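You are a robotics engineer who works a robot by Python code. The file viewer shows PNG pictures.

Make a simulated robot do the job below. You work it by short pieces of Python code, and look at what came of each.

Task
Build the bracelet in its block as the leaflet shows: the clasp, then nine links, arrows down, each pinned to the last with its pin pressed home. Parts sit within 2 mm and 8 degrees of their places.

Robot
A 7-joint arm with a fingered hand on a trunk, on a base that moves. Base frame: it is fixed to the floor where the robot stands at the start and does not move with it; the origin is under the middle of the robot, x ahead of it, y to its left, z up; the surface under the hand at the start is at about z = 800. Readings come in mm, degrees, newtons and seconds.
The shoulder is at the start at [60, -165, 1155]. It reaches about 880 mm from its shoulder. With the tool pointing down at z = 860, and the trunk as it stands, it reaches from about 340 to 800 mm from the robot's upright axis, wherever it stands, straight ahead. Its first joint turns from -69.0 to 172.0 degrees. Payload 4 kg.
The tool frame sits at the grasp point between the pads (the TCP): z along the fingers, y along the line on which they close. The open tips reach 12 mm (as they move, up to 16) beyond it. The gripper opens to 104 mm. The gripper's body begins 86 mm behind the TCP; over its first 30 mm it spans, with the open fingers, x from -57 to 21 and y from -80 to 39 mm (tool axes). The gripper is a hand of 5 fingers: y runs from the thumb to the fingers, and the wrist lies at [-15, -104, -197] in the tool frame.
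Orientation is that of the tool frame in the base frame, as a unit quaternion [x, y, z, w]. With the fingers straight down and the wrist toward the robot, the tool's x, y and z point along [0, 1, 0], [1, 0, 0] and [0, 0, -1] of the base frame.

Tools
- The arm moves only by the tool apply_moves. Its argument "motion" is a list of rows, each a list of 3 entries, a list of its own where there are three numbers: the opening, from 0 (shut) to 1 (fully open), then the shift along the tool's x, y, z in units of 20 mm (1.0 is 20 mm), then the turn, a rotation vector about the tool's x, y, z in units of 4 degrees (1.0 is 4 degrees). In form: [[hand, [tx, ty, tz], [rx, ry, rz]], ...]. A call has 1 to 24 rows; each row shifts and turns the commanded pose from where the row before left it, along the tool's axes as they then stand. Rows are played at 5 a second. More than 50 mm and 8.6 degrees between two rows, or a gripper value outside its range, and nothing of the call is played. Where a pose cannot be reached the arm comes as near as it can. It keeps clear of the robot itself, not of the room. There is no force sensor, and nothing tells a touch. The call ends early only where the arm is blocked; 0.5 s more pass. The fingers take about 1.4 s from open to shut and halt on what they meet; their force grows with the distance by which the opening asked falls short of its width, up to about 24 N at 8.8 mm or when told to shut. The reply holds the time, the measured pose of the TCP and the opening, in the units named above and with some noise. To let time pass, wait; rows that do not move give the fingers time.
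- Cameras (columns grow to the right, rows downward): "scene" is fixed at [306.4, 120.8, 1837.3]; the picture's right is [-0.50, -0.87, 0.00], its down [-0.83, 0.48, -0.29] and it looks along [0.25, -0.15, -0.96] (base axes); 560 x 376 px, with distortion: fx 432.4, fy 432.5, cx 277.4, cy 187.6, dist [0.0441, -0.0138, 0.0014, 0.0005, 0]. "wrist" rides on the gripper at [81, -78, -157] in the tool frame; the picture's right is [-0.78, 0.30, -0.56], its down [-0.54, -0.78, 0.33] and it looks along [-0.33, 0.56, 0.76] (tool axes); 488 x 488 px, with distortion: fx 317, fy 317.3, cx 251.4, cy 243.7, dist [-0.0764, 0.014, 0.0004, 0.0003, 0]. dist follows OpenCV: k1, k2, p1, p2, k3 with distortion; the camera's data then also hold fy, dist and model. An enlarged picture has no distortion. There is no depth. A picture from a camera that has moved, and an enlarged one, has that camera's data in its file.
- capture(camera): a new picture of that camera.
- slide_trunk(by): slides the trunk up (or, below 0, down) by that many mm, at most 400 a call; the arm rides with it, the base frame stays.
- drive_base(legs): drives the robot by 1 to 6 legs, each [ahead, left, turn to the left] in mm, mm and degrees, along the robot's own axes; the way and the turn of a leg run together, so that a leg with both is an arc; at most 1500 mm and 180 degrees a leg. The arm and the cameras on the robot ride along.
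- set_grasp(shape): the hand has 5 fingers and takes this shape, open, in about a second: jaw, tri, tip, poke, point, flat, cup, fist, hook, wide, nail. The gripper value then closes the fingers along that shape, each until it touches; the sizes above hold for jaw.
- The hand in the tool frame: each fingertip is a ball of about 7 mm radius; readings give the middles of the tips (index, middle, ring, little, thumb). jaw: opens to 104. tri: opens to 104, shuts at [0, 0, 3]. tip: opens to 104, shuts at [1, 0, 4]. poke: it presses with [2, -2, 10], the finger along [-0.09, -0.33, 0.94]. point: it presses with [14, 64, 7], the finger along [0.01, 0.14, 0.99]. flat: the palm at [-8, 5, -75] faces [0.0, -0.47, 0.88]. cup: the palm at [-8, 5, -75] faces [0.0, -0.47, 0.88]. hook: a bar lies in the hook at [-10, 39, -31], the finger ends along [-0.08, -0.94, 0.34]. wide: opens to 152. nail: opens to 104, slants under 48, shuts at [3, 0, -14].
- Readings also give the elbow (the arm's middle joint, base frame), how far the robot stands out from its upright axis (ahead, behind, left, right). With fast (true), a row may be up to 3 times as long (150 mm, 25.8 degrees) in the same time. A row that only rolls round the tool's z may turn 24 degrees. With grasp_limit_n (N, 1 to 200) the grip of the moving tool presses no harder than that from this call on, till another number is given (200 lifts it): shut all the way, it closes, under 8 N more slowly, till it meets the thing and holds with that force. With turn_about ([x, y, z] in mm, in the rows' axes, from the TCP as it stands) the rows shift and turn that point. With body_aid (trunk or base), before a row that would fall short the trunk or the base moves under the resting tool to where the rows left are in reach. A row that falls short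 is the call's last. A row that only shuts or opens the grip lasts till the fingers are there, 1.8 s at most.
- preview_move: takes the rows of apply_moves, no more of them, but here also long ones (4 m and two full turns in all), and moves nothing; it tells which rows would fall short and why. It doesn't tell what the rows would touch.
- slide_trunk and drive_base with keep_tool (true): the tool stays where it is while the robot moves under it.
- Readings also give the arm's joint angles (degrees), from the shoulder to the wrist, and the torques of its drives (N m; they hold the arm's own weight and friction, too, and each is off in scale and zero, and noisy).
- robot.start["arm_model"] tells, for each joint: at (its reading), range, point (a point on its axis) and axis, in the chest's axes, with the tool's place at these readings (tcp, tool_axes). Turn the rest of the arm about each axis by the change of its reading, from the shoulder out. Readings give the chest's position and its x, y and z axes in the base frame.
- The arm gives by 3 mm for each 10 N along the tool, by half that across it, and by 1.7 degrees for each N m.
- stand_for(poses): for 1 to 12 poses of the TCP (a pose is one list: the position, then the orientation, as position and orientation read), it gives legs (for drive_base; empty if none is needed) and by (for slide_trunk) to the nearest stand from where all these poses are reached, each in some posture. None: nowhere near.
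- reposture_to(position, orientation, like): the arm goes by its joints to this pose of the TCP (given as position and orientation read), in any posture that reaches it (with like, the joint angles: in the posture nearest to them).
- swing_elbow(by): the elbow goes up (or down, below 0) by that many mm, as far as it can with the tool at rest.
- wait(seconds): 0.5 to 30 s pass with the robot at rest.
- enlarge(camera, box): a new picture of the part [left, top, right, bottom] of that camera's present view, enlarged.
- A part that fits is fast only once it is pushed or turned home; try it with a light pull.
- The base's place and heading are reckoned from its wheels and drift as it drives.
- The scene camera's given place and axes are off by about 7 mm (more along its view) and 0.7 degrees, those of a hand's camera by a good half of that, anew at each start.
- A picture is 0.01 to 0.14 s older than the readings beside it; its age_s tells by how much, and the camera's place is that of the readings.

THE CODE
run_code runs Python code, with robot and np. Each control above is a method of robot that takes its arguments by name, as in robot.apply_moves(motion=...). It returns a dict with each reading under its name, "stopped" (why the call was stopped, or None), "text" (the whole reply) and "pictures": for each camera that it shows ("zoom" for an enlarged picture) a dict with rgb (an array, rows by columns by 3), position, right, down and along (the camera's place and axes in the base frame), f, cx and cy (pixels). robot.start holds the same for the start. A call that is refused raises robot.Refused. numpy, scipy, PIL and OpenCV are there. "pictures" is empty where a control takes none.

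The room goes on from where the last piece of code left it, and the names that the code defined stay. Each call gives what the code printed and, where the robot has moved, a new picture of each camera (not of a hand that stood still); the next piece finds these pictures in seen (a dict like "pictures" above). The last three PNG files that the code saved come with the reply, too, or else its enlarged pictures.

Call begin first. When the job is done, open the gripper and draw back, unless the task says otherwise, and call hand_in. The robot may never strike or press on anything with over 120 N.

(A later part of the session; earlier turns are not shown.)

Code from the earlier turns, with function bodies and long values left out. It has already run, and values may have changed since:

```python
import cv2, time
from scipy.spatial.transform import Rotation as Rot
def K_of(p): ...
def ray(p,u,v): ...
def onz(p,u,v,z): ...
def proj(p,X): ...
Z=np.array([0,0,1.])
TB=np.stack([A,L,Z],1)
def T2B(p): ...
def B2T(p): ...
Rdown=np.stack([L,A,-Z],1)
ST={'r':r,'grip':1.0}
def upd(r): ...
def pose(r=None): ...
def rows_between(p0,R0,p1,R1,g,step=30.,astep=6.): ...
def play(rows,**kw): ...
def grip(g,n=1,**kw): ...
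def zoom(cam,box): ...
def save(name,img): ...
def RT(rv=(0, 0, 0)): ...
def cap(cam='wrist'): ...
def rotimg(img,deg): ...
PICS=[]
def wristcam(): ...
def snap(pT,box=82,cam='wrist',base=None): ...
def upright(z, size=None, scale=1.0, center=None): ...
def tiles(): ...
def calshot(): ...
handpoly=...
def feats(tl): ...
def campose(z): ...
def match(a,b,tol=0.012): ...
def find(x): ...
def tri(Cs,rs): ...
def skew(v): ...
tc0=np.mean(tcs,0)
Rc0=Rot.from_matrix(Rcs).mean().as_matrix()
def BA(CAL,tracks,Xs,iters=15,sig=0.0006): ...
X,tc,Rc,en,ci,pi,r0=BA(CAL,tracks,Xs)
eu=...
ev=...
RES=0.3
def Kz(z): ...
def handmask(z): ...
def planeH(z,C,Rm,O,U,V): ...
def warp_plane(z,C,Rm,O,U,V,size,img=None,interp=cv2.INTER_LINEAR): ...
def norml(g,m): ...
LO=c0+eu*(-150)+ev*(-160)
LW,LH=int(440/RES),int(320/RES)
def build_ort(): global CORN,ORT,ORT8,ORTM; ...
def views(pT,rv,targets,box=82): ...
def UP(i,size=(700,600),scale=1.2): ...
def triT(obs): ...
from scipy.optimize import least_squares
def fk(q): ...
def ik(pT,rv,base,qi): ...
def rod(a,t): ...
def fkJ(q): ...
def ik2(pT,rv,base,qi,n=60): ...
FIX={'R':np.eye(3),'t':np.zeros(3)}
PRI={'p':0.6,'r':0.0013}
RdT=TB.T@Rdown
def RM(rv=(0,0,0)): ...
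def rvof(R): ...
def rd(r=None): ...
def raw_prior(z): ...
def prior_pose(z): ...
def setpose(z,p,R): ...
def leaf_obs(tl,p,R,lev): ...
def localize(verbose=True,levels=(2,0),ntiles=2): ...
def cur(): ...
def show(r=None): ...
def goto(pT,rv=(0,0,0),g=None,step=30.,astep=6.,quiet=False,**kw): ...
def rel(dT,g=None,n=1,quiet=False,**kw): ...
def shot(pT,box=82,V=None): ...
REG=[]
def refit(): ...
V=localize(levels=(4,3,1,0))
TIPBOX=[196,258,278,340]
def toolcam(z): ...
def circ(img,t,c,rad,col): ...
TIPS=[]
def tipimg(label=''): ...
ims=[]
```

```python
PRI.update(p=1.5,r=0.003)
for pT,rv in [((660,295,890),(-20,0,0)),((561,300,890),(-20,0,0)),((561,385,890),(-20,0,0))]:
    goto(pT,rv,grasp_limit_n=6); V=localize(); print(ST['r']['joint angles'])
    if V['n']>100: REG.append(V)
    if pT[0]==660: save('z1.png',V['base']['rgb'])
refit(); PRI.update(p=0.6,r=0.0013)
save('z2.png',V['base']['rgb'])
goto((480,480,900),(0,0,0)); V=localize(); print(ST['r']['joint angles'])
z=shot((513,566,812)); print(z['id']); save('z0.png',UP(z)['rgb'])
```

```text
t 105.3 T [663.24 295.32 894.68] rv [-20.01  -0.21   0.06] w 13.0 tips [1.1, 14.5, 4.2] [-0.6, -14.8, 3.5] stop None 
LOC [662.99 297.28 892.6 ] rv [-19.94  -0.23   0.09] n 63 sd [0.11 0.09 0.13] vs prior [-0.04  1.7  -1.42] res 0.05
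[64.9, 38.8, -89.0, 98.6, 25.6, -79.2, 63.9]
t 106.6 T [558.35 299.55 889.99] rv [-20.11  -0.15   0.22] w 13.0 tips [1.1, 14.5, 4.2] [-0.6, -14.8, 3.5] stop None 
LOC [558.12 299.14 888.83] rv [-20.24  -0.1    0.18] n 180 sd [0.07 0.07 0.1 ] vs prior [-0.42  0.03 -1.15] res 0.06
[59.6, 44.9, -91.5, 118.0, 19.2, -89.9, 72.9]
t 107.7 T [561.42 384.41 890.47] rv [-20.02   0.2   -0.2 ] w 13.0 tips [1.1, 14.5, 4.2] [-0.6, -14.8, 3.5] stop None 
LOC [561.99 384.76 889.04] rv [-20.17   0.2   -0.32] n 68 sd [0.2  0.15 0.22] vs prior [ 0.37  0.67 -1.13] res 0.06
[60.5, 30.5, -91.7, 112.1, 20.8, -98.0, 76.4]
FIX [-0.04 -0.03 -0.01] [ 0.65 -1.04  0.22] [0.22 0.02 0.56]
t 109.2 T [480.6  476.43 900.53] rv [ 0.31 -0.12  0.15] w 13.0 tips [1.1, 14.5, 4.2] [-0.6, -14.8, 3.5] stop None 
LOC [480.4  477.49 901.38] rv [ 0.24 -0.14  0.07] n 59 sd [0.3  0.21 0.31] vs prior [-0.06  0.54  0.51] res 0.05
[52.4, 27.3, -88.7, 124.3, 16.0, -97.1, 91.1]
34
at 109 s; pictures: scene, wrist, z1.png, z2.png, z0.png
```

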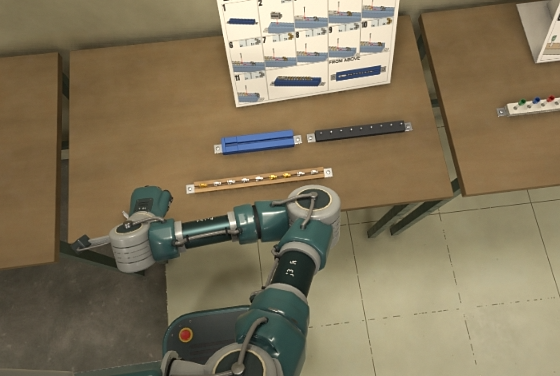

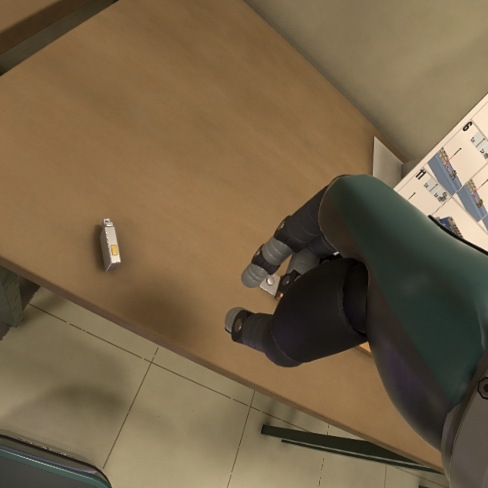

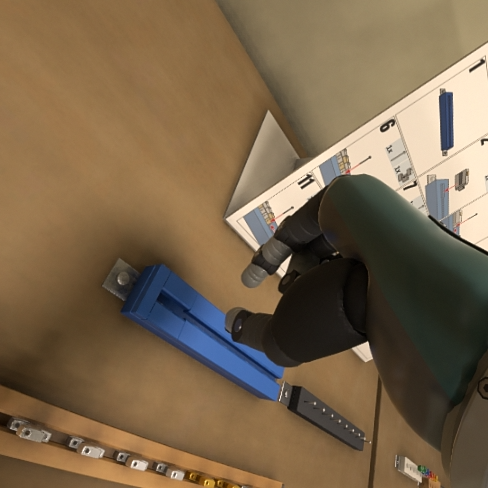

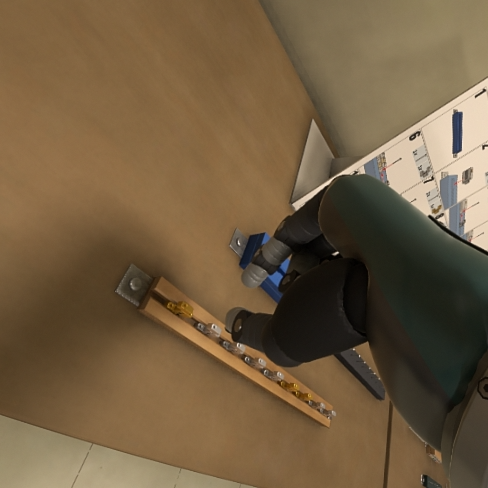

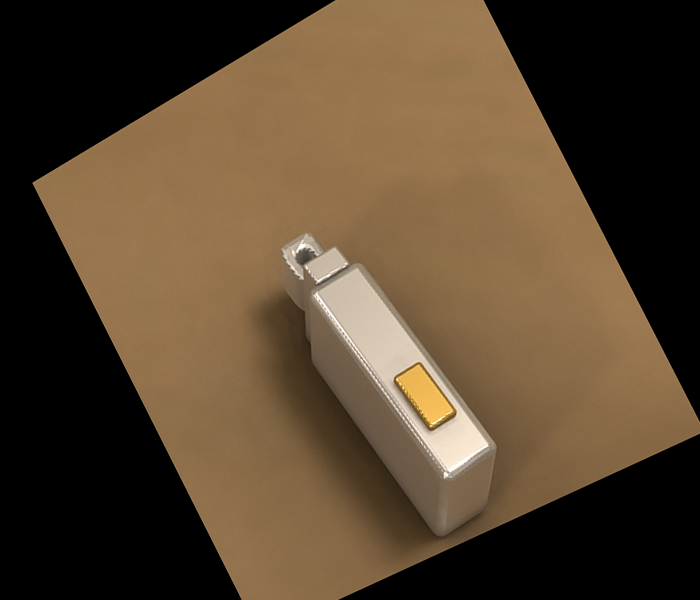

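```python
def preview(way):
    p0,R0=cur(); rows=[]
    for pT,rv in way:
        rows+=rows_between(p0,R0,np.array(pT,float),RM(rv),ST['grip'],200,30); p0,R0=np.array(pT,float),RM(rv)
    print(robot.preview_move(motion=rows)['text'])
preview([((500,520,900),(0,0,60)),((513,566,900),(0,0,121)),((513,566,820),(0,0,121)),((513,566,900),(0,0,121)),((560,450,900),(0,0,60)),((660,295,900),(0,0,0))])
goto((490,520,900),(0,0,60)); V=localize(); print(ST['r']['joint angles'])
z=shot((513,566,812)); print(z['id']); save('z0.png',UP(z)['rgb'])
```

```text
every row is in reach
fingertips at the last pose, as now bent (base frame): [[737.0, 10.0, 896.0], [715.0, 8.0, 947.0], [706.0, -5.0, 955.0], [701.0, -15.0, 962.0], [709.0, 21.0, 897.0]]
t 111.5 T [488.57 521.64 900.5 ] rv [ 0.58 -0.14 60.17] w 13.0 tips [1.1, 14.5, 4.2] [-0.6, -14.8, 3.5] stop None 
LOC [488.94 521.05 900.8 ] rv [ 0.45 -0.09 60.18] n 0 sd [0.6 0.6 0.6] vs prior [0. 0. 0.] res 0.00
[68.1, 33.3, -98.6, 116.3, 42.8, -48.1, 36.5]
35
at 111 s; pictures: scene, wrist, z0.png
```

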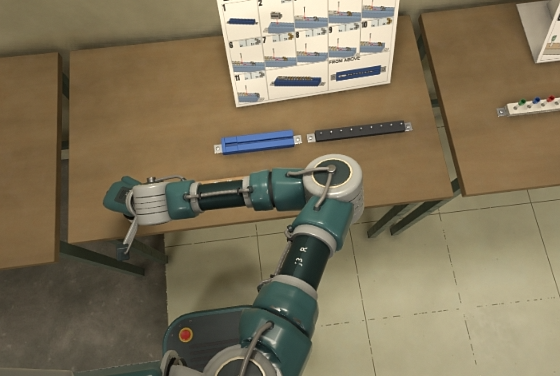

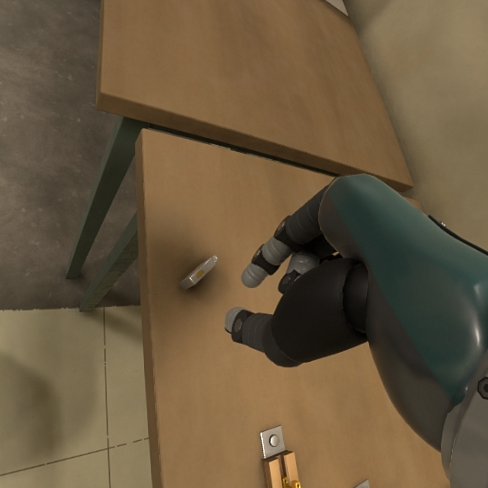

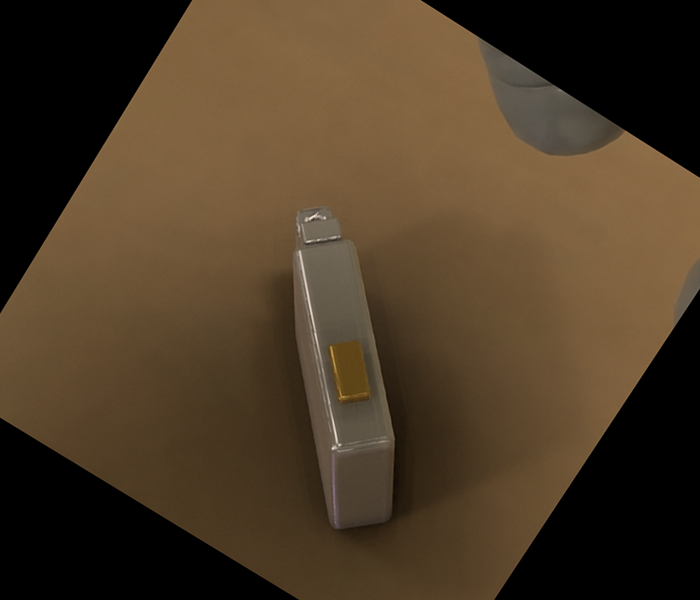

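```python
goto((540,560,880),(0,0,121),g=0.25); V=localize(); print(ST['r']['joint angles'])
z=shot((513,566,812)); print(z['id']); save('z0.png',UP(z)['rgb'])
va,vb=UP(34),UP(35)
for n,a,b in [('rear top L',(444,478),(331,450)),('rear top R',(496,446),(395,440)),('front top L',(311,291),(294,250)),('front top R',(360,264),(355,241)),('button',(425,395),(349,369)),('rear bot L',(440,537),(334,529))]:
    print(n,*triT([(va,*a),(vb,*b)]))
```

```text
t 114.6 T [541.69 559.8  878.5 ] rv [  0.37   0.41 120.79] w 22.2 tips [1.3, 18.3, 3.9] [-0.4, -21.2, 3.2] stop None 
LOC [541.17 559.12 878.23] rv [  0.41   0.36 120.85] n 0 sd [0.6 0.6 0.6] vs prior [0. 0. 0.] res 0.00
[72.0, 15.4, -97.3, 76.5, 111.8, -57.9, -71.4]
36
rear top L [485.05 552.6  827.57] [0.3, 0.3]
rear top R [489.77 546.91 827.44] [0.5, 0.5]
front top L [506.34 570.13 828.42] [0.08, 0.08]
front top R [511.16 564.64 827.73] [0.47, 0.47]
button [494.15 555.56 829.94] [0.41, 0.41]
rear bot L [484.83 552.25 807.35] [0.35, 0.35]
at 115 s; pictures: scene, wrist, z0.png
```

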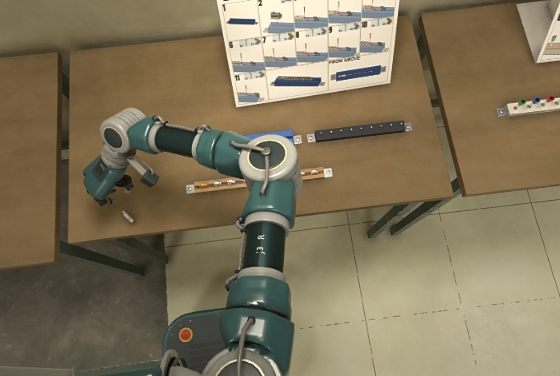

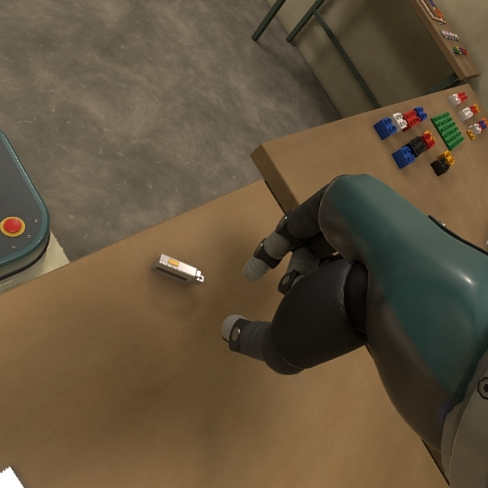

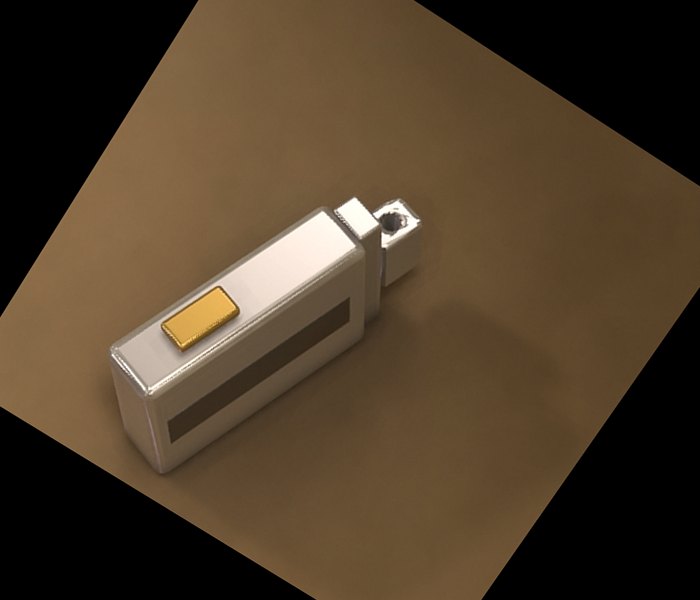

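```python
vc=UP(36)
for n,a,b,c in [('rear top L',(444,478),(331,450),(110,350)),('rear top R',(496,446),(395,440),(150,395)),('front top L',(311,291),(294,250),(323,206)),('front top R',(360,264),(355,241),(364,251)),('button',(425,395),(349,369),(201,316)),('neck top',(327,263),(320,228),(357,217)),('hole',(302,256),(315,218),(394,222))]:
    print(n,*triT([(va,*a),(vb,*b),(vc,*c)]))
print(triT([(va,487,507),(vb,391,520),(vc,163,475)]))
```

```text
rear top L [487.14 553.26 823.02] [0.93, 0.55, 0.49]
rear top R [491.71 547.52 823.65] [1.12, 0.39, 0.73]
front top L [509.15 571.25 823.36] [0.91, 0.62, 0.53]
front top R [513.74 565.58 823.38] [1.09, 0.49, 0.63]
button [496.65 556.39 825.08] [1.12, 0.55, 0.63]
neck top [512.92 569.69 824.1 ] [1.04, 0.79, 0.5]
hole [517.11 573.15 817.5 ] [1.21, 1.1, 0.44]
(array([491.52, 547.41, 802.58]), [1.11, 0.47, 0.67])
at 115 s; pictures: none, as the robot has not moved
```

```python
def boxedges(lo,hi):
    E=[]
    for ax in range(3):
        o=[i for i in range(3) if i!=ax]
        for s in (0,1):
            for t in (0,1):
                a=np.array(lo,float); a[o[0]]=(lo,hi)[s][o[0]]; a[o[1]]=(lo,hi)[t][o[1]]; b=a.copy(); b[ax]=hi[ax]; E.append((a,b))
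    return E
def ring(c,r,n=12):
    t=np.linspace(0,2*np.pi,n+1); P=np.array(c)+r*np.c_[np.cos(t),np.sin(t),0*t]; return list(zip(P[:-1],P[1:]))
# part frames: x = a (across), y = l (toward clasp), z up; origin on floor
CLASP=boxedges((-3.75,-14.5,0),(3.75,14.5,22))+boxedges((-2.5,-18.3,0),(2.5,-14.5,22))+boxedges((-2.5,-24.7,6.6),(2.5,-18.3,15.6))+ring((0,-21.7,15.6),1.2)
def xf(E,p,R=np.eye(3)): return [(R@a+p,R@b+p) for a,b in E]
def draw(v,E,col=(255,0,0),img=None):
    img=v['rgb'].copy() if img is None else img
    P=proj(v,np.array(E).reshape(-1,3)@TB.T).reshape(-1,2,2)
    for a,b in P: cv2.line(img,(int(a[0]*16),int(a[1]*16)),(int(b[0]*16),int(b[1]*16)),col,1,cv2.LINE_AA,4)
    return img
def Rz(d): return Rot.from_euler('z',d,degrees=True).as_matrix()
PIN0=np.array([0.5,0,3.3])   # pinch centre in the tool frame
def tcp_for(pinch,rv): return np.array(pinch,float)-RM(rv)@PIN0
cl=np.array([500.4,559.4,801.2]); psi=129.3
goto(tcp_for(cl+[0,0,45],(0,0,psi)),(0,0,psi),g=0.25); V=localize(); print(ST['r']['joint angles'])
z=shot(cl+[0,0,12]); v=UP(z); print(z['id']); save('z0.png',draw(v,xf(CLASP,cl,Rz(psi))))
```

```text
t 116.1 T [498.59 558.98 850.98] rv [ -0.33  -0.13 129.32] w 22.2 tips [1.3, 18.3, 3.9] [-0.4, -21.2, 3.2] stop None 
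LOC [499.35 559.68 850.45] rv [ -0.23  -0.07 129.25] n 0 sd [0.6 0.6 0.6] vs prior [0. 0. 0.] res 0.00
[69.7, 15.1, -100.0, 80.2, 109.9, -57.4, -75.9]
37
at 116 s; pictures: scene, wrist, z0.png
```

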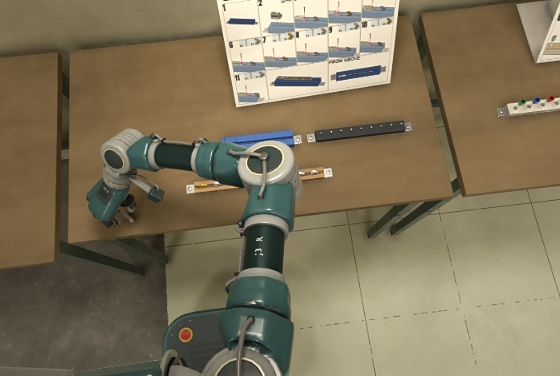

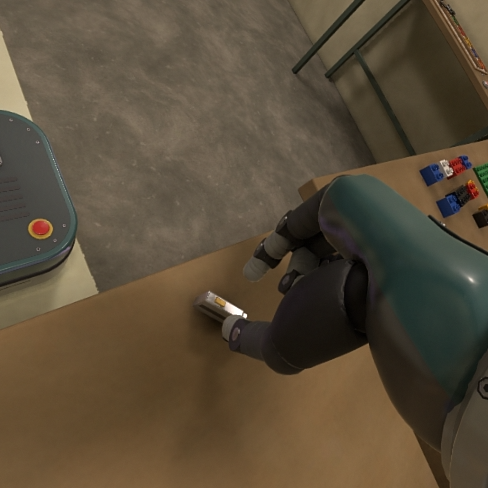

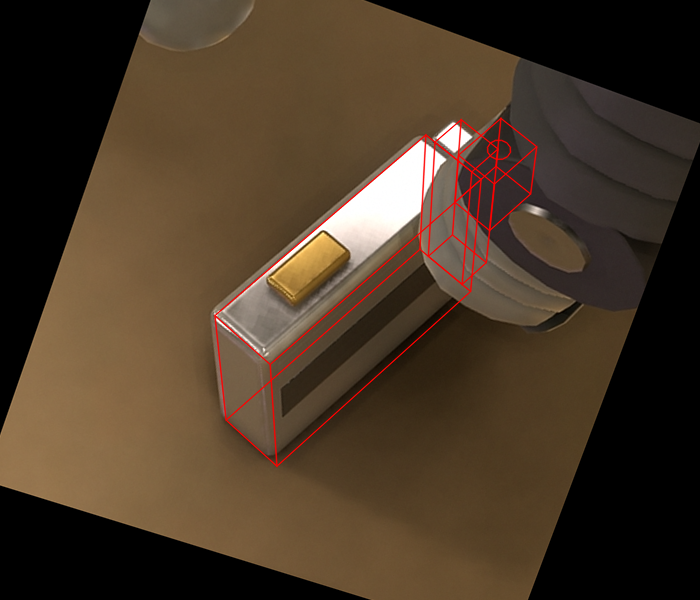

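```python
cl=cl+Rz(psi)@np.array([0.5,0,0])
tgt=tcp_for(cl+Rz(psi)@np.array([0,-1.5,17.3]),(0,0,psi))
goto(tgt,(0,0,psi),step=8); V=localize(); print(tgt)
z=shot(cl+[0,0,14]); v=UP(z); print(z['id']); save('z0.png',draw(v,xf(CLASP,cl,Rz(psi))))
```

```text
t 117.3 T [502.82 561.07 821.68] rv [ -0.33  -0.13 129.32] w 22.2 tips [1.3, 18.3, 3.9] [-0.4, -21.2, 3.2] stop None 
LOC [502.61 561.18 821.4 ] rv [ -0.28  -0.09 129.28] n 0 sd [0.6 0.6 0.6] vs prior [0. 0. 0.] res 0.00
[501.63 561.05 821.8 ]
38
at 117 s; pictures: scene, wrist, z0.png
```

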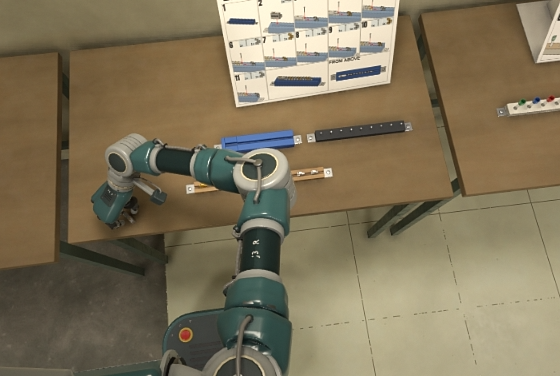

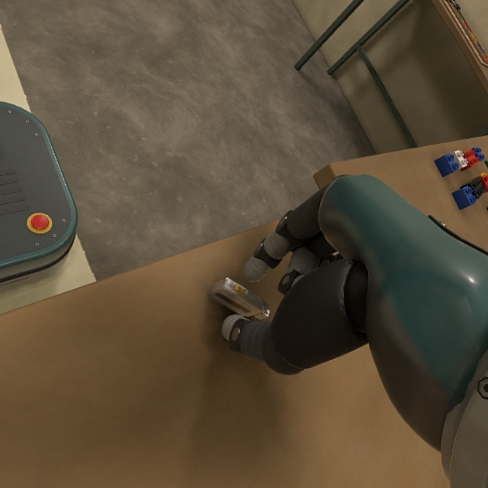

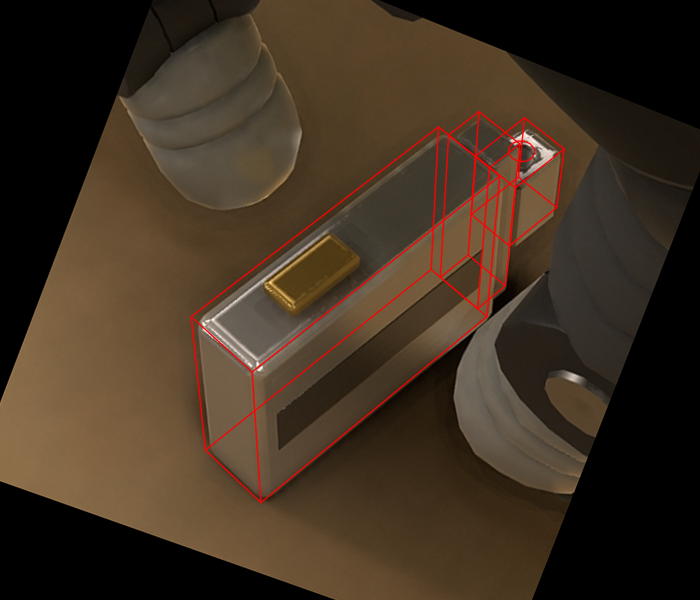

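```python
pre=dict(p=V['p'].copy(),R=V['R'].copy())
grip(0.13); show()
grip(0.0,grasp_limit_n=6); upd(robot.wait(seconds=0.5)); show()
V=localize(); z=shot(cl+[0,0,14]); v=UP(z); print(z['id']); save('z0.png',draw(v,xf(CLASP,cl,Rz(psi))))
```

```text
t 118.6 T [503.12 560.87 821.88] rv [ -0.33  -0.13 129.32] w 15.3 tips [1.4, 12.9, 4.0] [0.6, -14.1, 1.2] stop None 
t 120.4 T [502.99 560.93 821.88] rv [ -0.33  -0.13 129.32] w 6.2 tips [0.9, 8.4, 4.3] [-0.5, -10.4, 2.5] stop None 
LOC [502.79 561.04 821.59] rv [ -0.31  -0.09 129.27] n 0 sd [0.6 0.6 0.6] vs prior [0. 0. 0.] res 0.00
39
at 120 s; pictures: scene, wrist, z0.png
```

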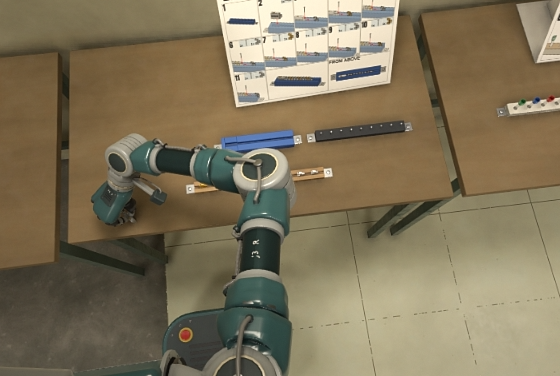

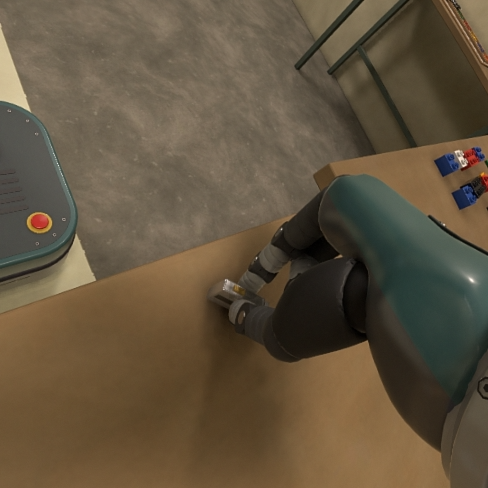

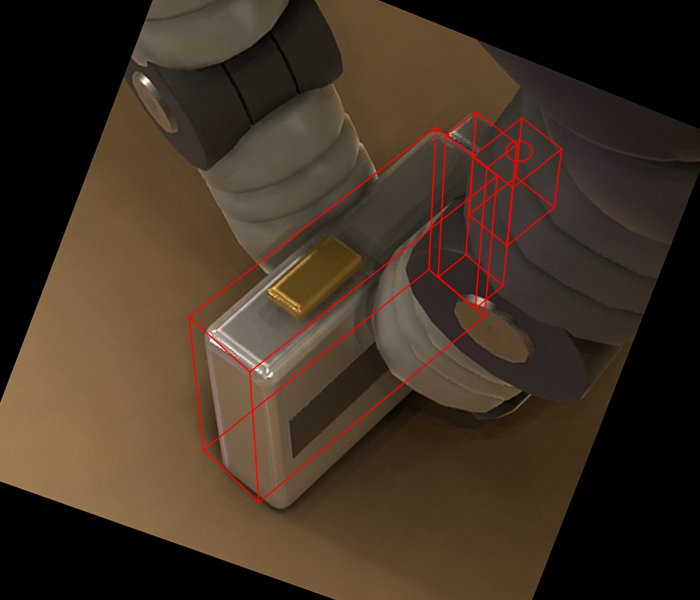

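```python
rel((0,0,24),n=3)
zc1=zoom('wrist',TIPBOX)
rel((0,0,56),n=3)
goto((560,470,900),(0,0,60),astep=5,step=20)
goto((640,300,890),(0,0,0),astep=5,step=20); V=localize(); print(ST['r']['joint angles'])
zc2=zoom('wrist',TIPBOX)
def toolview(z,R=None,center=(0,0,10),size=(600,600),scale=1.3):
    # upright view in the tool frame (R: tool orientation in the map, gives 'up')
    t=toolcam(z); R=RdT if R is None else R
    o=tc; d=np.array(center,float)-o; d/=np.linalg.norm(d); up=R.T@Z
    rt=np.cross(d,up); rt/=np.linalg.norm(rt); dn=np.cross(d,rt)
    v=dict(position=o,right=rt,down=dn,along=d,f=1873*scale,cx=size[0]/2,cy=size[1]/2)
    Hm=K_of(t)@Rc.T@np.stack([rt,dn,d],1)@np.linalg.inv(K_of(v))
    v['rgb']=cv2.warpPerspective(z['rgb'],Hm,size,flags=cv2.INTER_CUBIC|cv2.WARP_INVERSE_MAP); return v
tv0=toolview(PICS[38],scale=1.6,size=(700,700),center=(4,0,9)); tv2=toolview(zc2,scale=1.6,size=(700,700),center=(4,0,9))
save('z0.png',tv0['rgb']); save('z1.png',tv2['rgb'])
```

```text
t 121.8 T [502.35 560.89 845.08] rv [ -0.33  -0.13 129.32] w 5.7 tips [0.9, 8.4, 4.3] [-0.5, -9.3, 2.7] stop None 
t 122.8 T [501.52 561.03 901.18] rv [ -0.41  -0.25 129.09] w 5.7 tips [0.9, 8.4, 4.3] [-0.5, -9.3, 2.7] stop None 
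t 126.1 T [561.33 470.5  899.57] rv [ 0.25  0.23 60.43] w 4.9 tips [0.9, 8.4, 4.3] [1.2, -9.8, 2.5] stop None 
t 129.1 T [638.84 300.13 892.54] rv [-0.14  0.03 -0.52] w 4.4 tips [0.9, 9.4, 4.2] [-0.4, -8.8, 2.8] stop None 
LOC [638.91 300.48 891.44] rv [-0.16  0.05 -0.34] n 84 sd [0.1  0.07 0.14] vs prior [ 0.51  1.11 -0.51] res 0.04
[67.3, 49.6, -92.7, 105.3, 32.9, -60.1, 74.1]
at 129 s; pictures: scene, wrist, z0.png, z1.png
```

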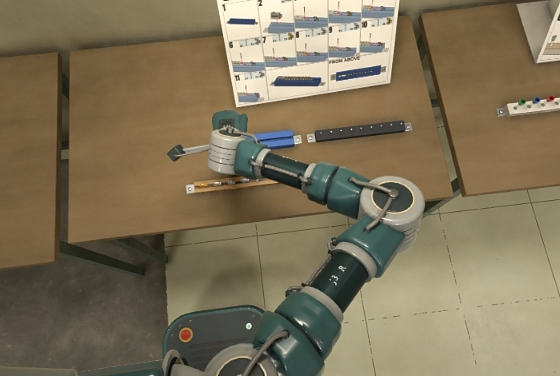

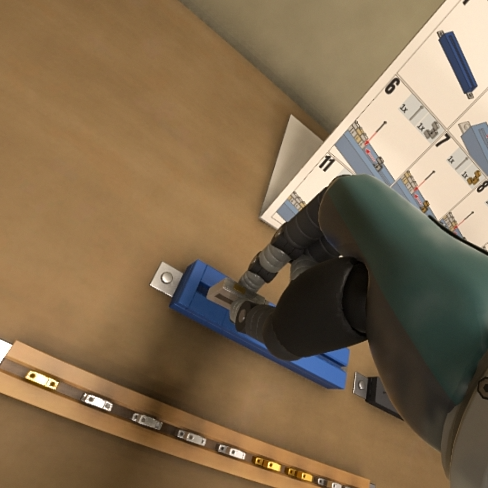

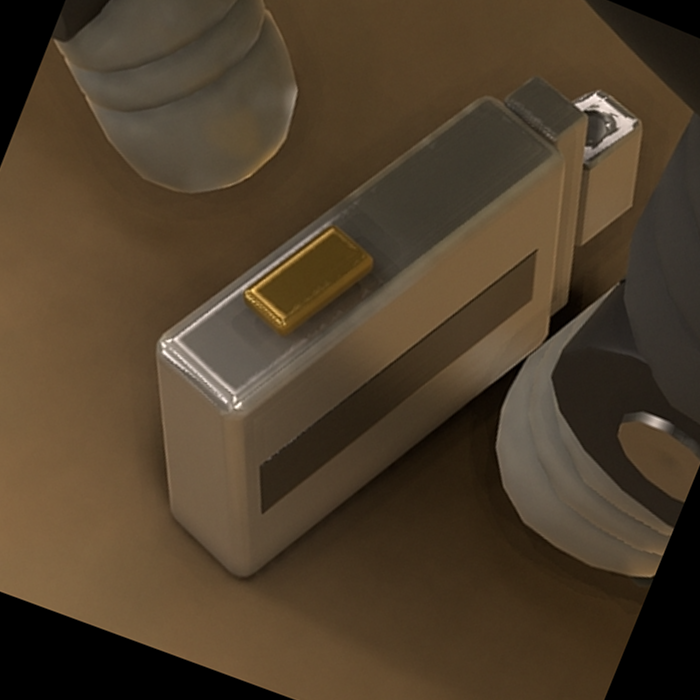

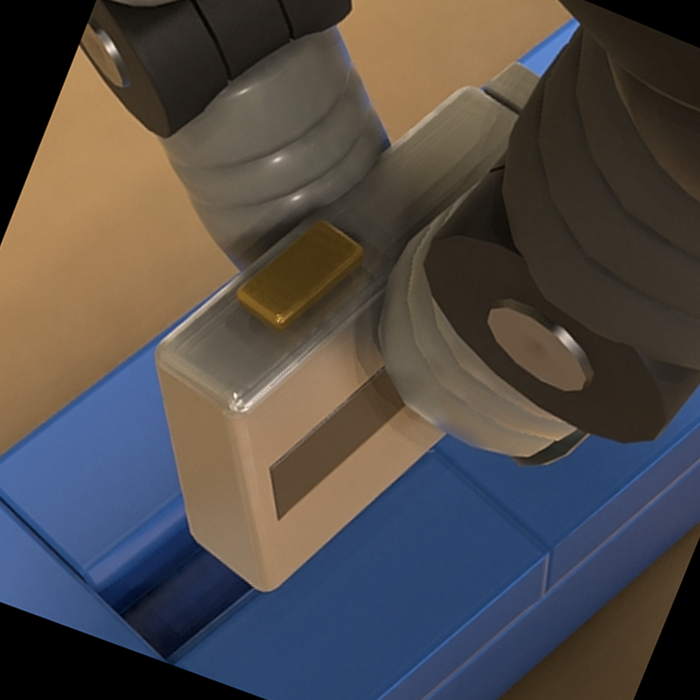

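```python
def trays(v,pts):
    pts=np.array(pts,float); d=np.c_[(pts-[v['cx'],v['cy']])/v['f'],np.ones(len(pts))]@np.stack([v['right'],v['down'],v['along']]); return d/np.linalg.norm(d,axis=1)[:,None]
def tproj(v,P):
    x=(np.atleast_2d(P)-v['position'])@np.stack([v['right'],v['down'],v['along']],1); return x[:,:2]/x[:,2:]*v['f']+[v['cx'],v['cy']]
def tdraw(v,E,col=(255,0,0),img=None):
    img=v['rgb'].copy() if img is None else img
    for a,b in tproj(v,np.array(E).reshape(-1,3)).reshape(-1,2,2): cv2.line(img,(int(a[0]*16),int(a[1]*16)),(int(b[0]*16),int(b[1]*16)),col,1,cv2.LINE_AA,4)
    return img
Vp=PICS[38]['V']; Rg=Vp['R'].T@Rz(psi); pg=Vp['R'].T@(cl+Rz(psi)@np.array([-0.15,-0.2,0])-Vp['p'])   # clasp in tool, before closing
cor=[((158,346),(156,353),2,21.5),((236,410),(238,412),2,21.5),((241,577),(266,591),2,0.4),((171,516),(190,537),2,0.4),((260,463),(271,467),0,-3.8),((261,513),(278,519),0,-3.8),((244,292),(237,293),2,23.2),((333,225),(323,220),2,23.2),((373,260),(362,253),2,23.2),((486,97),(471,86),2,21.6),((537,77),(519,61),2,21.8)]
o=Rg.T@(tc-pg); D=trays(tv0,[c[0] for c in cor])@Rg
PM=np.array([o+d*(c[3]-o[c[2]])/d[c[2]] for c,d in zip(cor,D)]); print(PM)
def pnp_hand(v,PM,uv,pg,Rg,pinch=PIN0,wt=(3,1,3)):
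    k=Rg.T@(pinch-pg)
    def mk(x):
        R=Rot.from_rotvec(x[3:]).as_matrix()@Rg; return pinch+x[:3]-R@k,R
    def f(x):
        p,R=mk(x); return np.r_[(tproj(v,PM@R.T+p)-uv).ravel(),x[:3]*wt]
    s=least_squares(f,np.zeros(6),x_scale=[1,1,1,.05,.05,.05]); print('shift',s.x[:3],'rot',np.degrees(s.x[3:]),'rms',np.sqrt((s.fun[:-3]**2).mean()))
    return mk(s.x)
ph,Rh=pnp_hand(tv2,PM,np.array([c[1] for c in cor],float),pg,Rg)
print(pg,ph)
tv1=toolview(zc1,scale=1.6,size=(700,700),center=(4,0,9))
save('z0.png',np.hstack([tdraw(tv1,xf(CLASP,ph,Rh)),tdraw(tv2,xf(CLASP,ph,Rh))]))
```

```text
[[  3.02  14.55  21.5 ]
 [ -3.78  14.13  21.5 ]
 [ -3.61  14.31   0.4 ]
 [  3.16  14.63   0.4 ]
 [ -3.8   12.39  13.28]
 [ -3.8   12.48   7.05]
 [  1.52   8.65  23.2 ]
 [  1.51   1.09  23.2 ]
 [ -2.18   1.09  23.2 ]
 [  3.11 -14.12  21.6 ]
 [  1.9  -17.65  21.8 ]]
shift [ 0.31  0.01 -0.8 ] rot [ 4.8  -1.3  -2.88] rms 1.2368476100050443
[ 2.69  0.43 20.19] [ 2.6  -1.07 19.41]
at 129 s; pictures: z0.png
```

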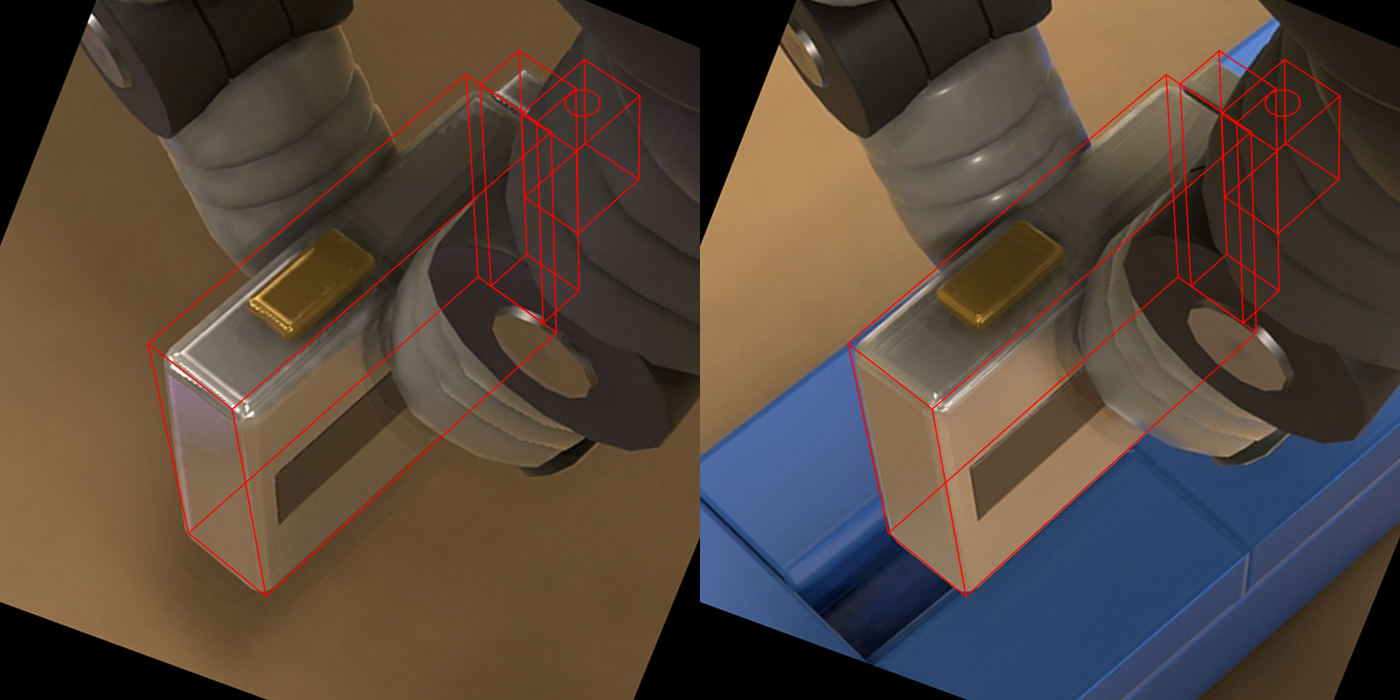

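```python
def toolfor(pt,Rt,ph,Rh):
    R=Rt@Rh.T; return np.array(pt,float)-R@ph, rvof(R)
def servo(pT,rv,tol=0.25,n=6,step=10,gain=1.0,verbose=False,w=(1,1,1)):
    pT=np.array(pT,float)
    for i in range(n):
        p,R=cur()
        if i==0 or np.linalg.norm(rvof(R)-rv)>0.5: goto(pT,rv,step=step,quiet=True)
        else: rel((pT-p)*gain,quiet=True)
        V=localize(verbose=False); e=V['p']-pT
        if verbose: print(' servo',e,V['rv']-rv,V['n'])
        if np.linalg.norm(e*w)<tol: break
    print('servo',i+1,'err',e,'rv',V['rv'],'n',V['n'],'sd',V['sd'],'t',ST['r']['t'],'w',ST['r']['grip_width'])
    return V
BY=0.3
def ga(l): return 660.35+(279.3-l)*np.tan(np.radians(BY))
BLOCK=[(np.array([ga(l0)+s,l0,z_]),np.array([ga(l1)+s,l1,z_])) for l0,l1,ss in [(310.1,279.3,4.3),(279.3,133.7,2.95)] for s in (-ss,ss) for z_ in (815.2,821.5)]+[(np.array([ga(l)-20,l,823.]),np.array([ga(l)+20,l,823.])) for l in (310.1,279.3,133.7)]+[(np.array([ga(310)+s,310,823.]),np.array([ga(133.7)+s,133.7,823.])) for s in (-20,20)]
pT,rv=toolfor((ga(294.7),294.7,826.5),Rz(BY),ph,Rh); print(pT,rv)
goto(pT+[0,0,12],rv,step=12)
V=servo(pT,rv,verbose=True)
zc3=zoom('wrist',TIPBOX); setpose(zc3,V['p'],V['R']); tv3=toolview(zc3,scale=1.6,size=(700,700),center=(4,0,9))
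def inhand(E,V): return xf(E,-V['R'].T@V['p'],V['R'].T)
im=tdraw(tv3,xf(CLASP,ph,Rh)); im=tdraw(tv3,inhand(BLOCK,V),(0,255,0),im); save('z0.png',np.hstack([tv3['rgb'],im]))
```

```text
[659.65 291.7  845.87] [ 1.14 -4.63 -2.59]
t 130.4 T [659.63 291.32 857.75] rv [ 0.9  -4.64 -2.68] w 4.4 tips [0.9, 9.4, 4.2] [-0.4, -8.8, 2.8] stop None 
 servo [ 2.04 -0.33  0.64] [ 0.31 -0.14  0.02] 79
 servo [0.33 0.54 0.44] [ 0.34 -0.08  0.11] 78
 servo [-0.32  0.38  0.21] [ 0.34 -0.08  0.1 ] 81
 servo [-0.49 -0.17 -0.26] [ 0.32 -0.07  0.09] 82
 servo [-0.47 -0.21 -0.26] [ 0.32 -0.07  0.09] 82
 servo [-0.46 -0.18 -0.23] [ 0.32 -0.07  0.09] 82
servo 6 err [-0.46 -0.18 -0.23] rv [ 1.46 -4.7  -2.51] n 82 sd [0.1  0.05 0.11] t 133.7 w 4.4
at 134 s; pictures: scene, wrist, z0.png
```

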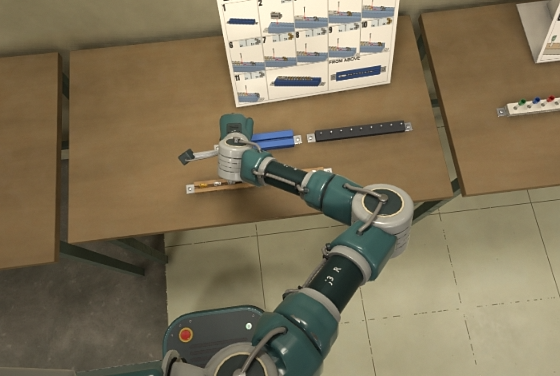

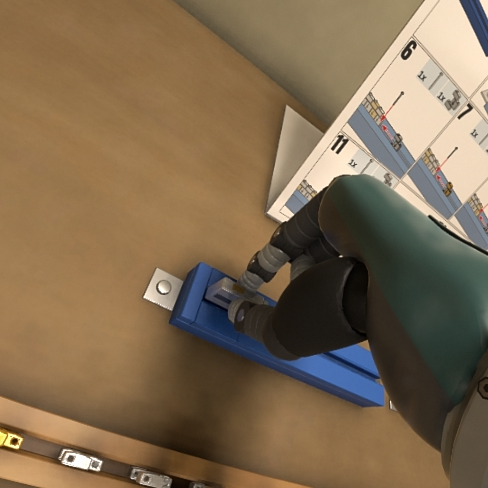

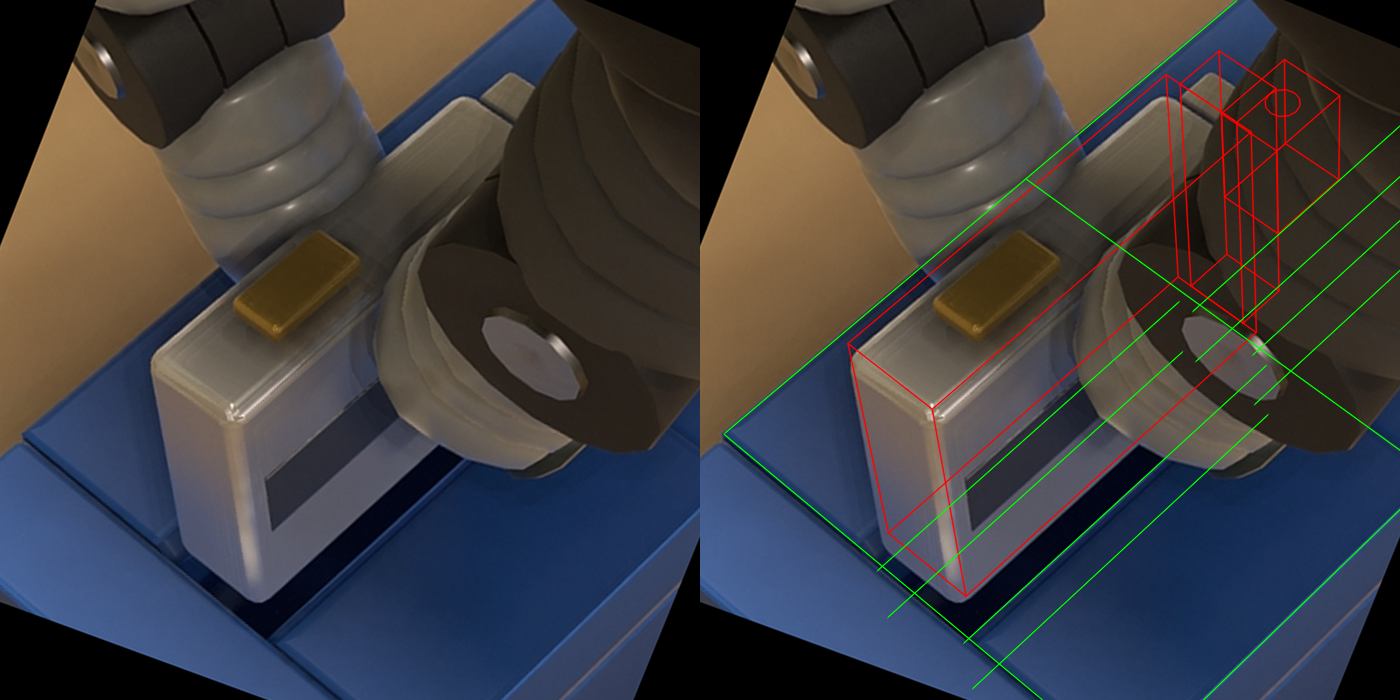

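```python
rel((0,0,6)); V=localize(); pp=V['p'].copy()
def tipshift(z,zref,box=(230,270,420,420)):
    g0=cv2.cvtColor(zref['rgb'],cv2.COLOR_RGB2GRAY).astype(np.float32); g1=cv2.cvtColor(z['rgb'],cv2.COLOR_RGB2GRAY).astype(np.float32)
    l,t,r_,b=box; res=cv2.matchTemplate(g1[t-30:b+30,l-30:r_+30],g0[t:b,l:r_],cv2.TM_CCOEFF_NORMED); j=np.unravel_index(res.argmax(),res.shape); return j[1]-30,j[0]-30
for d in [(0.3,0,0)]*6+[(-0.3,0,0)]*6+[(0,0.6,0)]*3+[(0,-0.6,0)]*3:
    rel(d,quiet=True); V=localize(verbose=False,ntiles=1); z=zoom('wrist',TIPBOX)
    print(d,V['p']-pp,ST['r']['t'],tipshift(z,zc3,(200,220,350,380)),ST['r']['joint angles'])
```

```text
t 134.2 T [659.11 290.77 851.75] rv [ 1.5  -4.76 -2.52] w 4.4 tips [1.8, 8.6, 4.1] [1.0, -10.7, 2.7] stop None 
LOC [659.38 291.93 850.37] rv [ 1.5  -4.72 -2.49] n 81 sd [0.1  0.06 0.11] vs prior [ 0.97  1.12 -1.2 ] res 0.03
(0.3, 0, 0) [-0.05 -0.24  0.82] 134.5 (np.int64(0), np.int64(0)) [61.5, 47.8, -92.7, 98.8, 22.4, -53.4, 80.9]
(0.3, 0, 0) [-0.02 -0.09  1.19] 134.8 (np.int64(0), np.int64(0)) [61.6, 47.8, -92.6, 98.8, 22.4, -53.4, 80.9]
(0.3, 0, 0) [0.14 0.03 1.38] 135.1 (np.int64(0), np.int64(0)) [61.6, 47.8, -92.6, 98.8, 22.4, -53.5, 80.8]
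(0.3, 0, 0) [0.73 0.29 1.72] 135.5 (np.int64(0), np.int64(0)) [61.7, 47.7, -92.6, 98.7, 22.6, -53.4, 80.7]
(0.3, 0, 0) [1.41 0.4  1.94] 135.8 (np.int64(0), np.int64(0)) [61.7, 47.7, -92.6, 98.7, 22.6, -53.4, 80.7]
(0.3, 0, 0) [1.39 0.35 1.91] 136.1 (np.int64(0), np.int64(0)) [61.7, 47.7, -92.6, 98.7, 22.6, -53.4, 80.7]
(-0.3, 0, 0) [1.37 0.29 1.87] 136.4 (np.int64(0), np.int64(0)) [61.7, 47.7, -92.6, 98.7, 22.6, -53.4, 80.7]
(-0.3, 0, 0) [1.37 0.26 1.86] 136.7 (np.int64(0), np.int64(0)) [61.7, 47.7, -92.6, 98.7, 22.6, -53.4, 80.7]
(-0.3, 0, 0) [1.35 0.23 1.84] 137.1 (np.int64(0), np.int64(0)) [61.7, 47.7, -92.6, 98.7, 22.6, -53.4, 80.7]
(-0.3, 0, 0) [0.85 0.52 2.06] 137.5 (np.int64(-5), np.int64(-1)) [61.7, 47.8, -92.6, 98.9, 22.5, -53.6, 80.8]
(-0.3, 0, 0) [0.5  0.48 2.12] 137.8 (np.int64(-5), np.int64(-1)) [61.6, 47.8, -92.6, 98.9, 22.5, -53.6, 80.8]
(-0.3, 0, 0) [0.46 0.47 2.08] 138.1 (np.int64(-5), np.int64(-1)) [61.6, 47.8, -92.6, 98.9, 22.5, -53.6, 80.8]
(0, 0.6, 0) [-0.08  0.81  2.32] 138.5 (np.int64(-5), np.int64(-1)) [61.6, 47.8, -92.6, 99.1, 22.4, -53.7, 80.9]
(0, 0.6, 0) [-0.38  0.74  2.38] 138.8 (np.int64(-5), np.int64(-1)) [61.6, 47.8, -92.5, 99.1, 22.4, -53.7, 80.9]
(0, 0.6, 0) [-0.31  1.14  2.17] 139.2 (np.int64(-5), np.int64(-1)) [61.5, 47.6, -92.5, 98.9, 22.4, -53.7, 80.9]
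(0, -0.6, 0) [-0.17  1.72  1.68] 139.6 (np.int64(-5), np.int64(-1)) [61.5, 47.7, -92.5, 99.0, 22.4, -53.7, 80.8]
(0, -0.6, 0) [0.03 0.33 2.03] 140.4 (np.int64(-5), np.int64(-1)) [61.5, 47.8, -92.5, 98.9, 22.4, -53.6, 80.8]
(0, -0.6, 0) [0.05 0.57 1.47] 140.7 (np.int64(-5), np.int64(-1)) [61.5, 47.8, -92.5, 98.9, 22.4, -53.6, 80.8]
at 141 s; pictures: scene, wrist, 484_zoom.png, 487_zoom.png, 488_zoom.png
```

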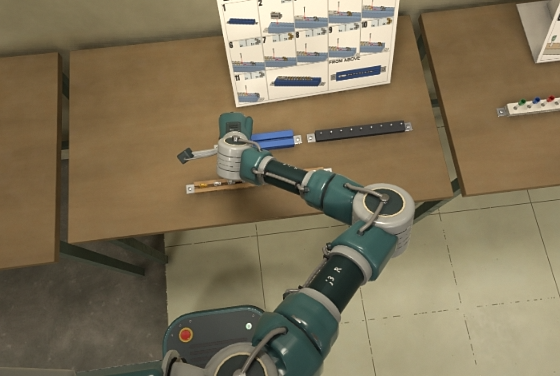

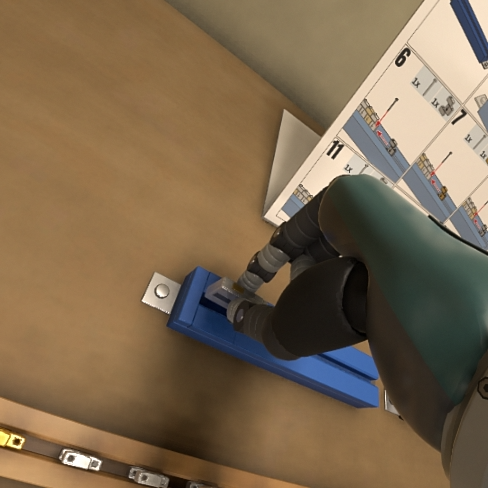

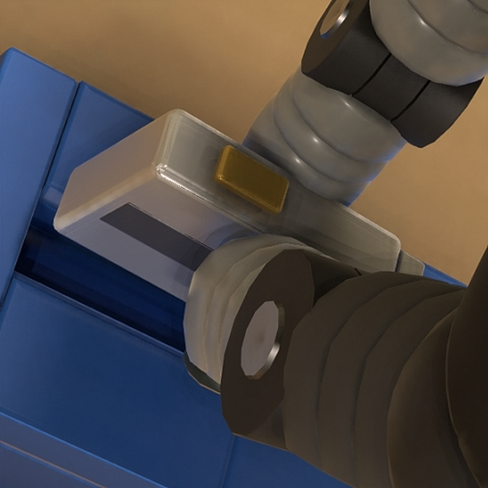

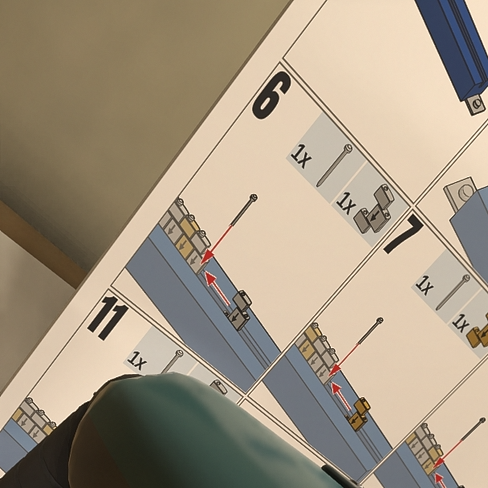

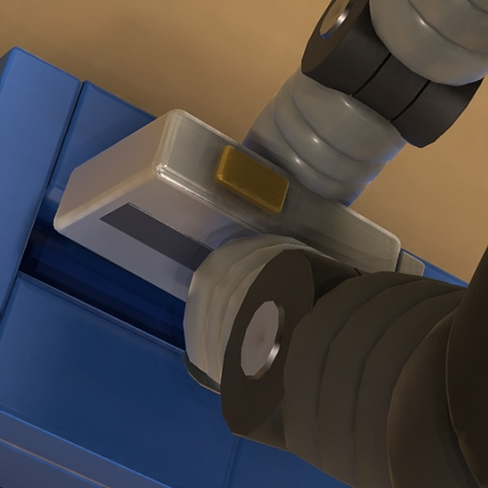

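```python
def wait(s=0.5): return upd(robot.wait(seconds=s))
def probe(tag):
    V=localize(verbose=False,ntiles=1); z=zoom('wrist',TIPBOX)
    print(tag,V['p']-pp,ST['r']['t'],[int(x) for x in tipshift(z,zc3,(200,220,350,380))],ST['r']['grip_width'])
for k in range(3): wait(0.5); probe('wait')
for d in [(0.5,0,0)]*3+[(-0.5,0,0)]*3+[(0,0.5,0)]*3+[(0,-0.5,0)]*3+[(0,0,2),(0,0,-2)]:
    rel(d,quiet=True); wait(0.5); probe(d); wait(1.0); probe('   +1s')
save('z0.png',np.zeros((8,8,3),np.uint8))
```

```text
wait [-0.    0.59  1.35] 141.2 [-5, -1] 4.4
wait [-0.    0.6   1.37] 141.7 [-5, -1] 4.4
wait [0.03 0.56 1.39] 142.2 [-5, -1] 4.4
(0.5, 0, 0) [0.02 0.56 1.39] 143.0 [-5, -1] 4.4
   +1s [0.03 0.56 1.4 ] 144.0 [-5, -1] 4.4
(0.5, 0, 0) [ 1.02 -0.34  1.79] 144.9 [-5, -1] 4.4
   +1s [ 0.97 -0.37  1.73] 145.9 [-1, 3] 4.3
(0.5, 0, 0) [ 0.96 -0.32  1.73] 146.7 [-1, 3] 4.3
   +1s [ 0.97 -0.33  1.73] 147.7 [-1, 3] 4.3
(-0.5, 0, 0) [ 0.97 -0.34  1.73] 148.5 [-1, 3] 4.3
   +1s [ 0.97 -0.33  1.74] 149.5 [-5, -4] 3.8
(-0.5, 0, 0) [ 0.97 -0.34  1.73] 150.3 [-5, -4] 3.8
   +1s [ 1.09 -0.06  1.01] 151.3 [-5, -4] 3.8
(-0.5, 0, 0) [0.15 0.25 1.31] 152.3 [-6, -3] 3.8
   +1s [0.18 0.24 1.34] 153.3 [-6, -3] 3.8
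(0, 0.5, 0) [0.32 0.46 1.67] 154.2 [-6, -3] 3.8
   +1s [0.3  0.5  1.65] 155.2 [-1, 0] 4.8
(0, 0.5, 0) [0.45 0.66 1.91] 156.1 [0, 1] 4.8
   +1s [0.45 0.71 1.88] 157.1 [0, 1] 4.8
(0, 0.5, 0) [0.44 0.66 1.87] 158.0 [-6, 0] 4.8
   +1s [0.44 0.67 1.88] 159.0 [-6, 0] 4.8
(0, -0.5, 0) [0.44 0.67 1.88] 159.8 [-6, 0] 4.8
   +1s [0.45 0.67 1.88] 160.8 [-6, 0] 4.8
(0, -0.5, 0) [0.45 0.67 1.88] 161.6 [-6, 0] 4.8
   +1s [0.44 0.67 1.87] 162.6 [-3, 3] 4.7
(0, -0.5, 0) [ 0.47 -0.14  2.23] 163.7 [-2, 4] 4.7
   +1s [ 0.44 -0.09  2.19] 164.7 [-2, 4] 4.7
(0, 0, 2) [0.67 0.35 4.07] 165.9 [-5, 2] 5.7
   +1s [0.59 0.34 4.04] 166.9 [-5, 2] 5.7
(0, 0, -2) [ 0.58 -0.42  2.29] 167.8 [-2, 6] 5.4
   +1s [ 0.62 -0.38  2.35] 168.8 [-2, 6] 5.4
at 169 s; pictures: scene, wrist, z0.png
```

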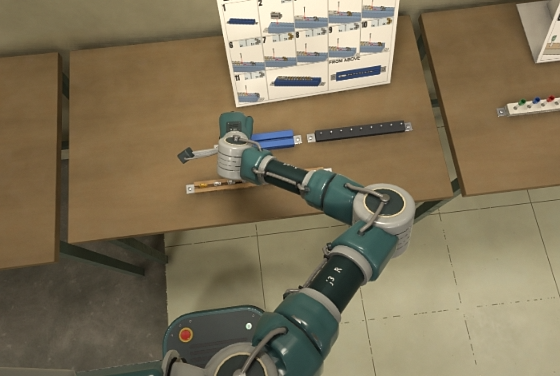

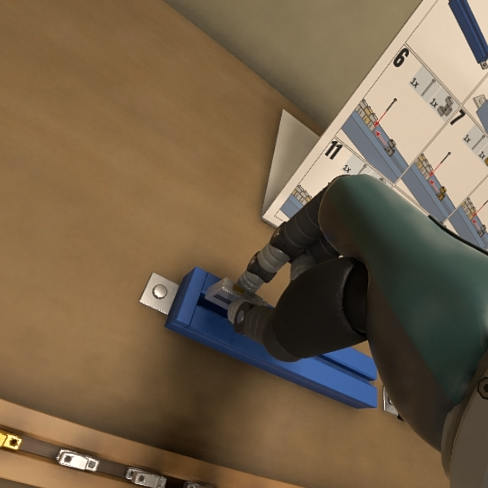

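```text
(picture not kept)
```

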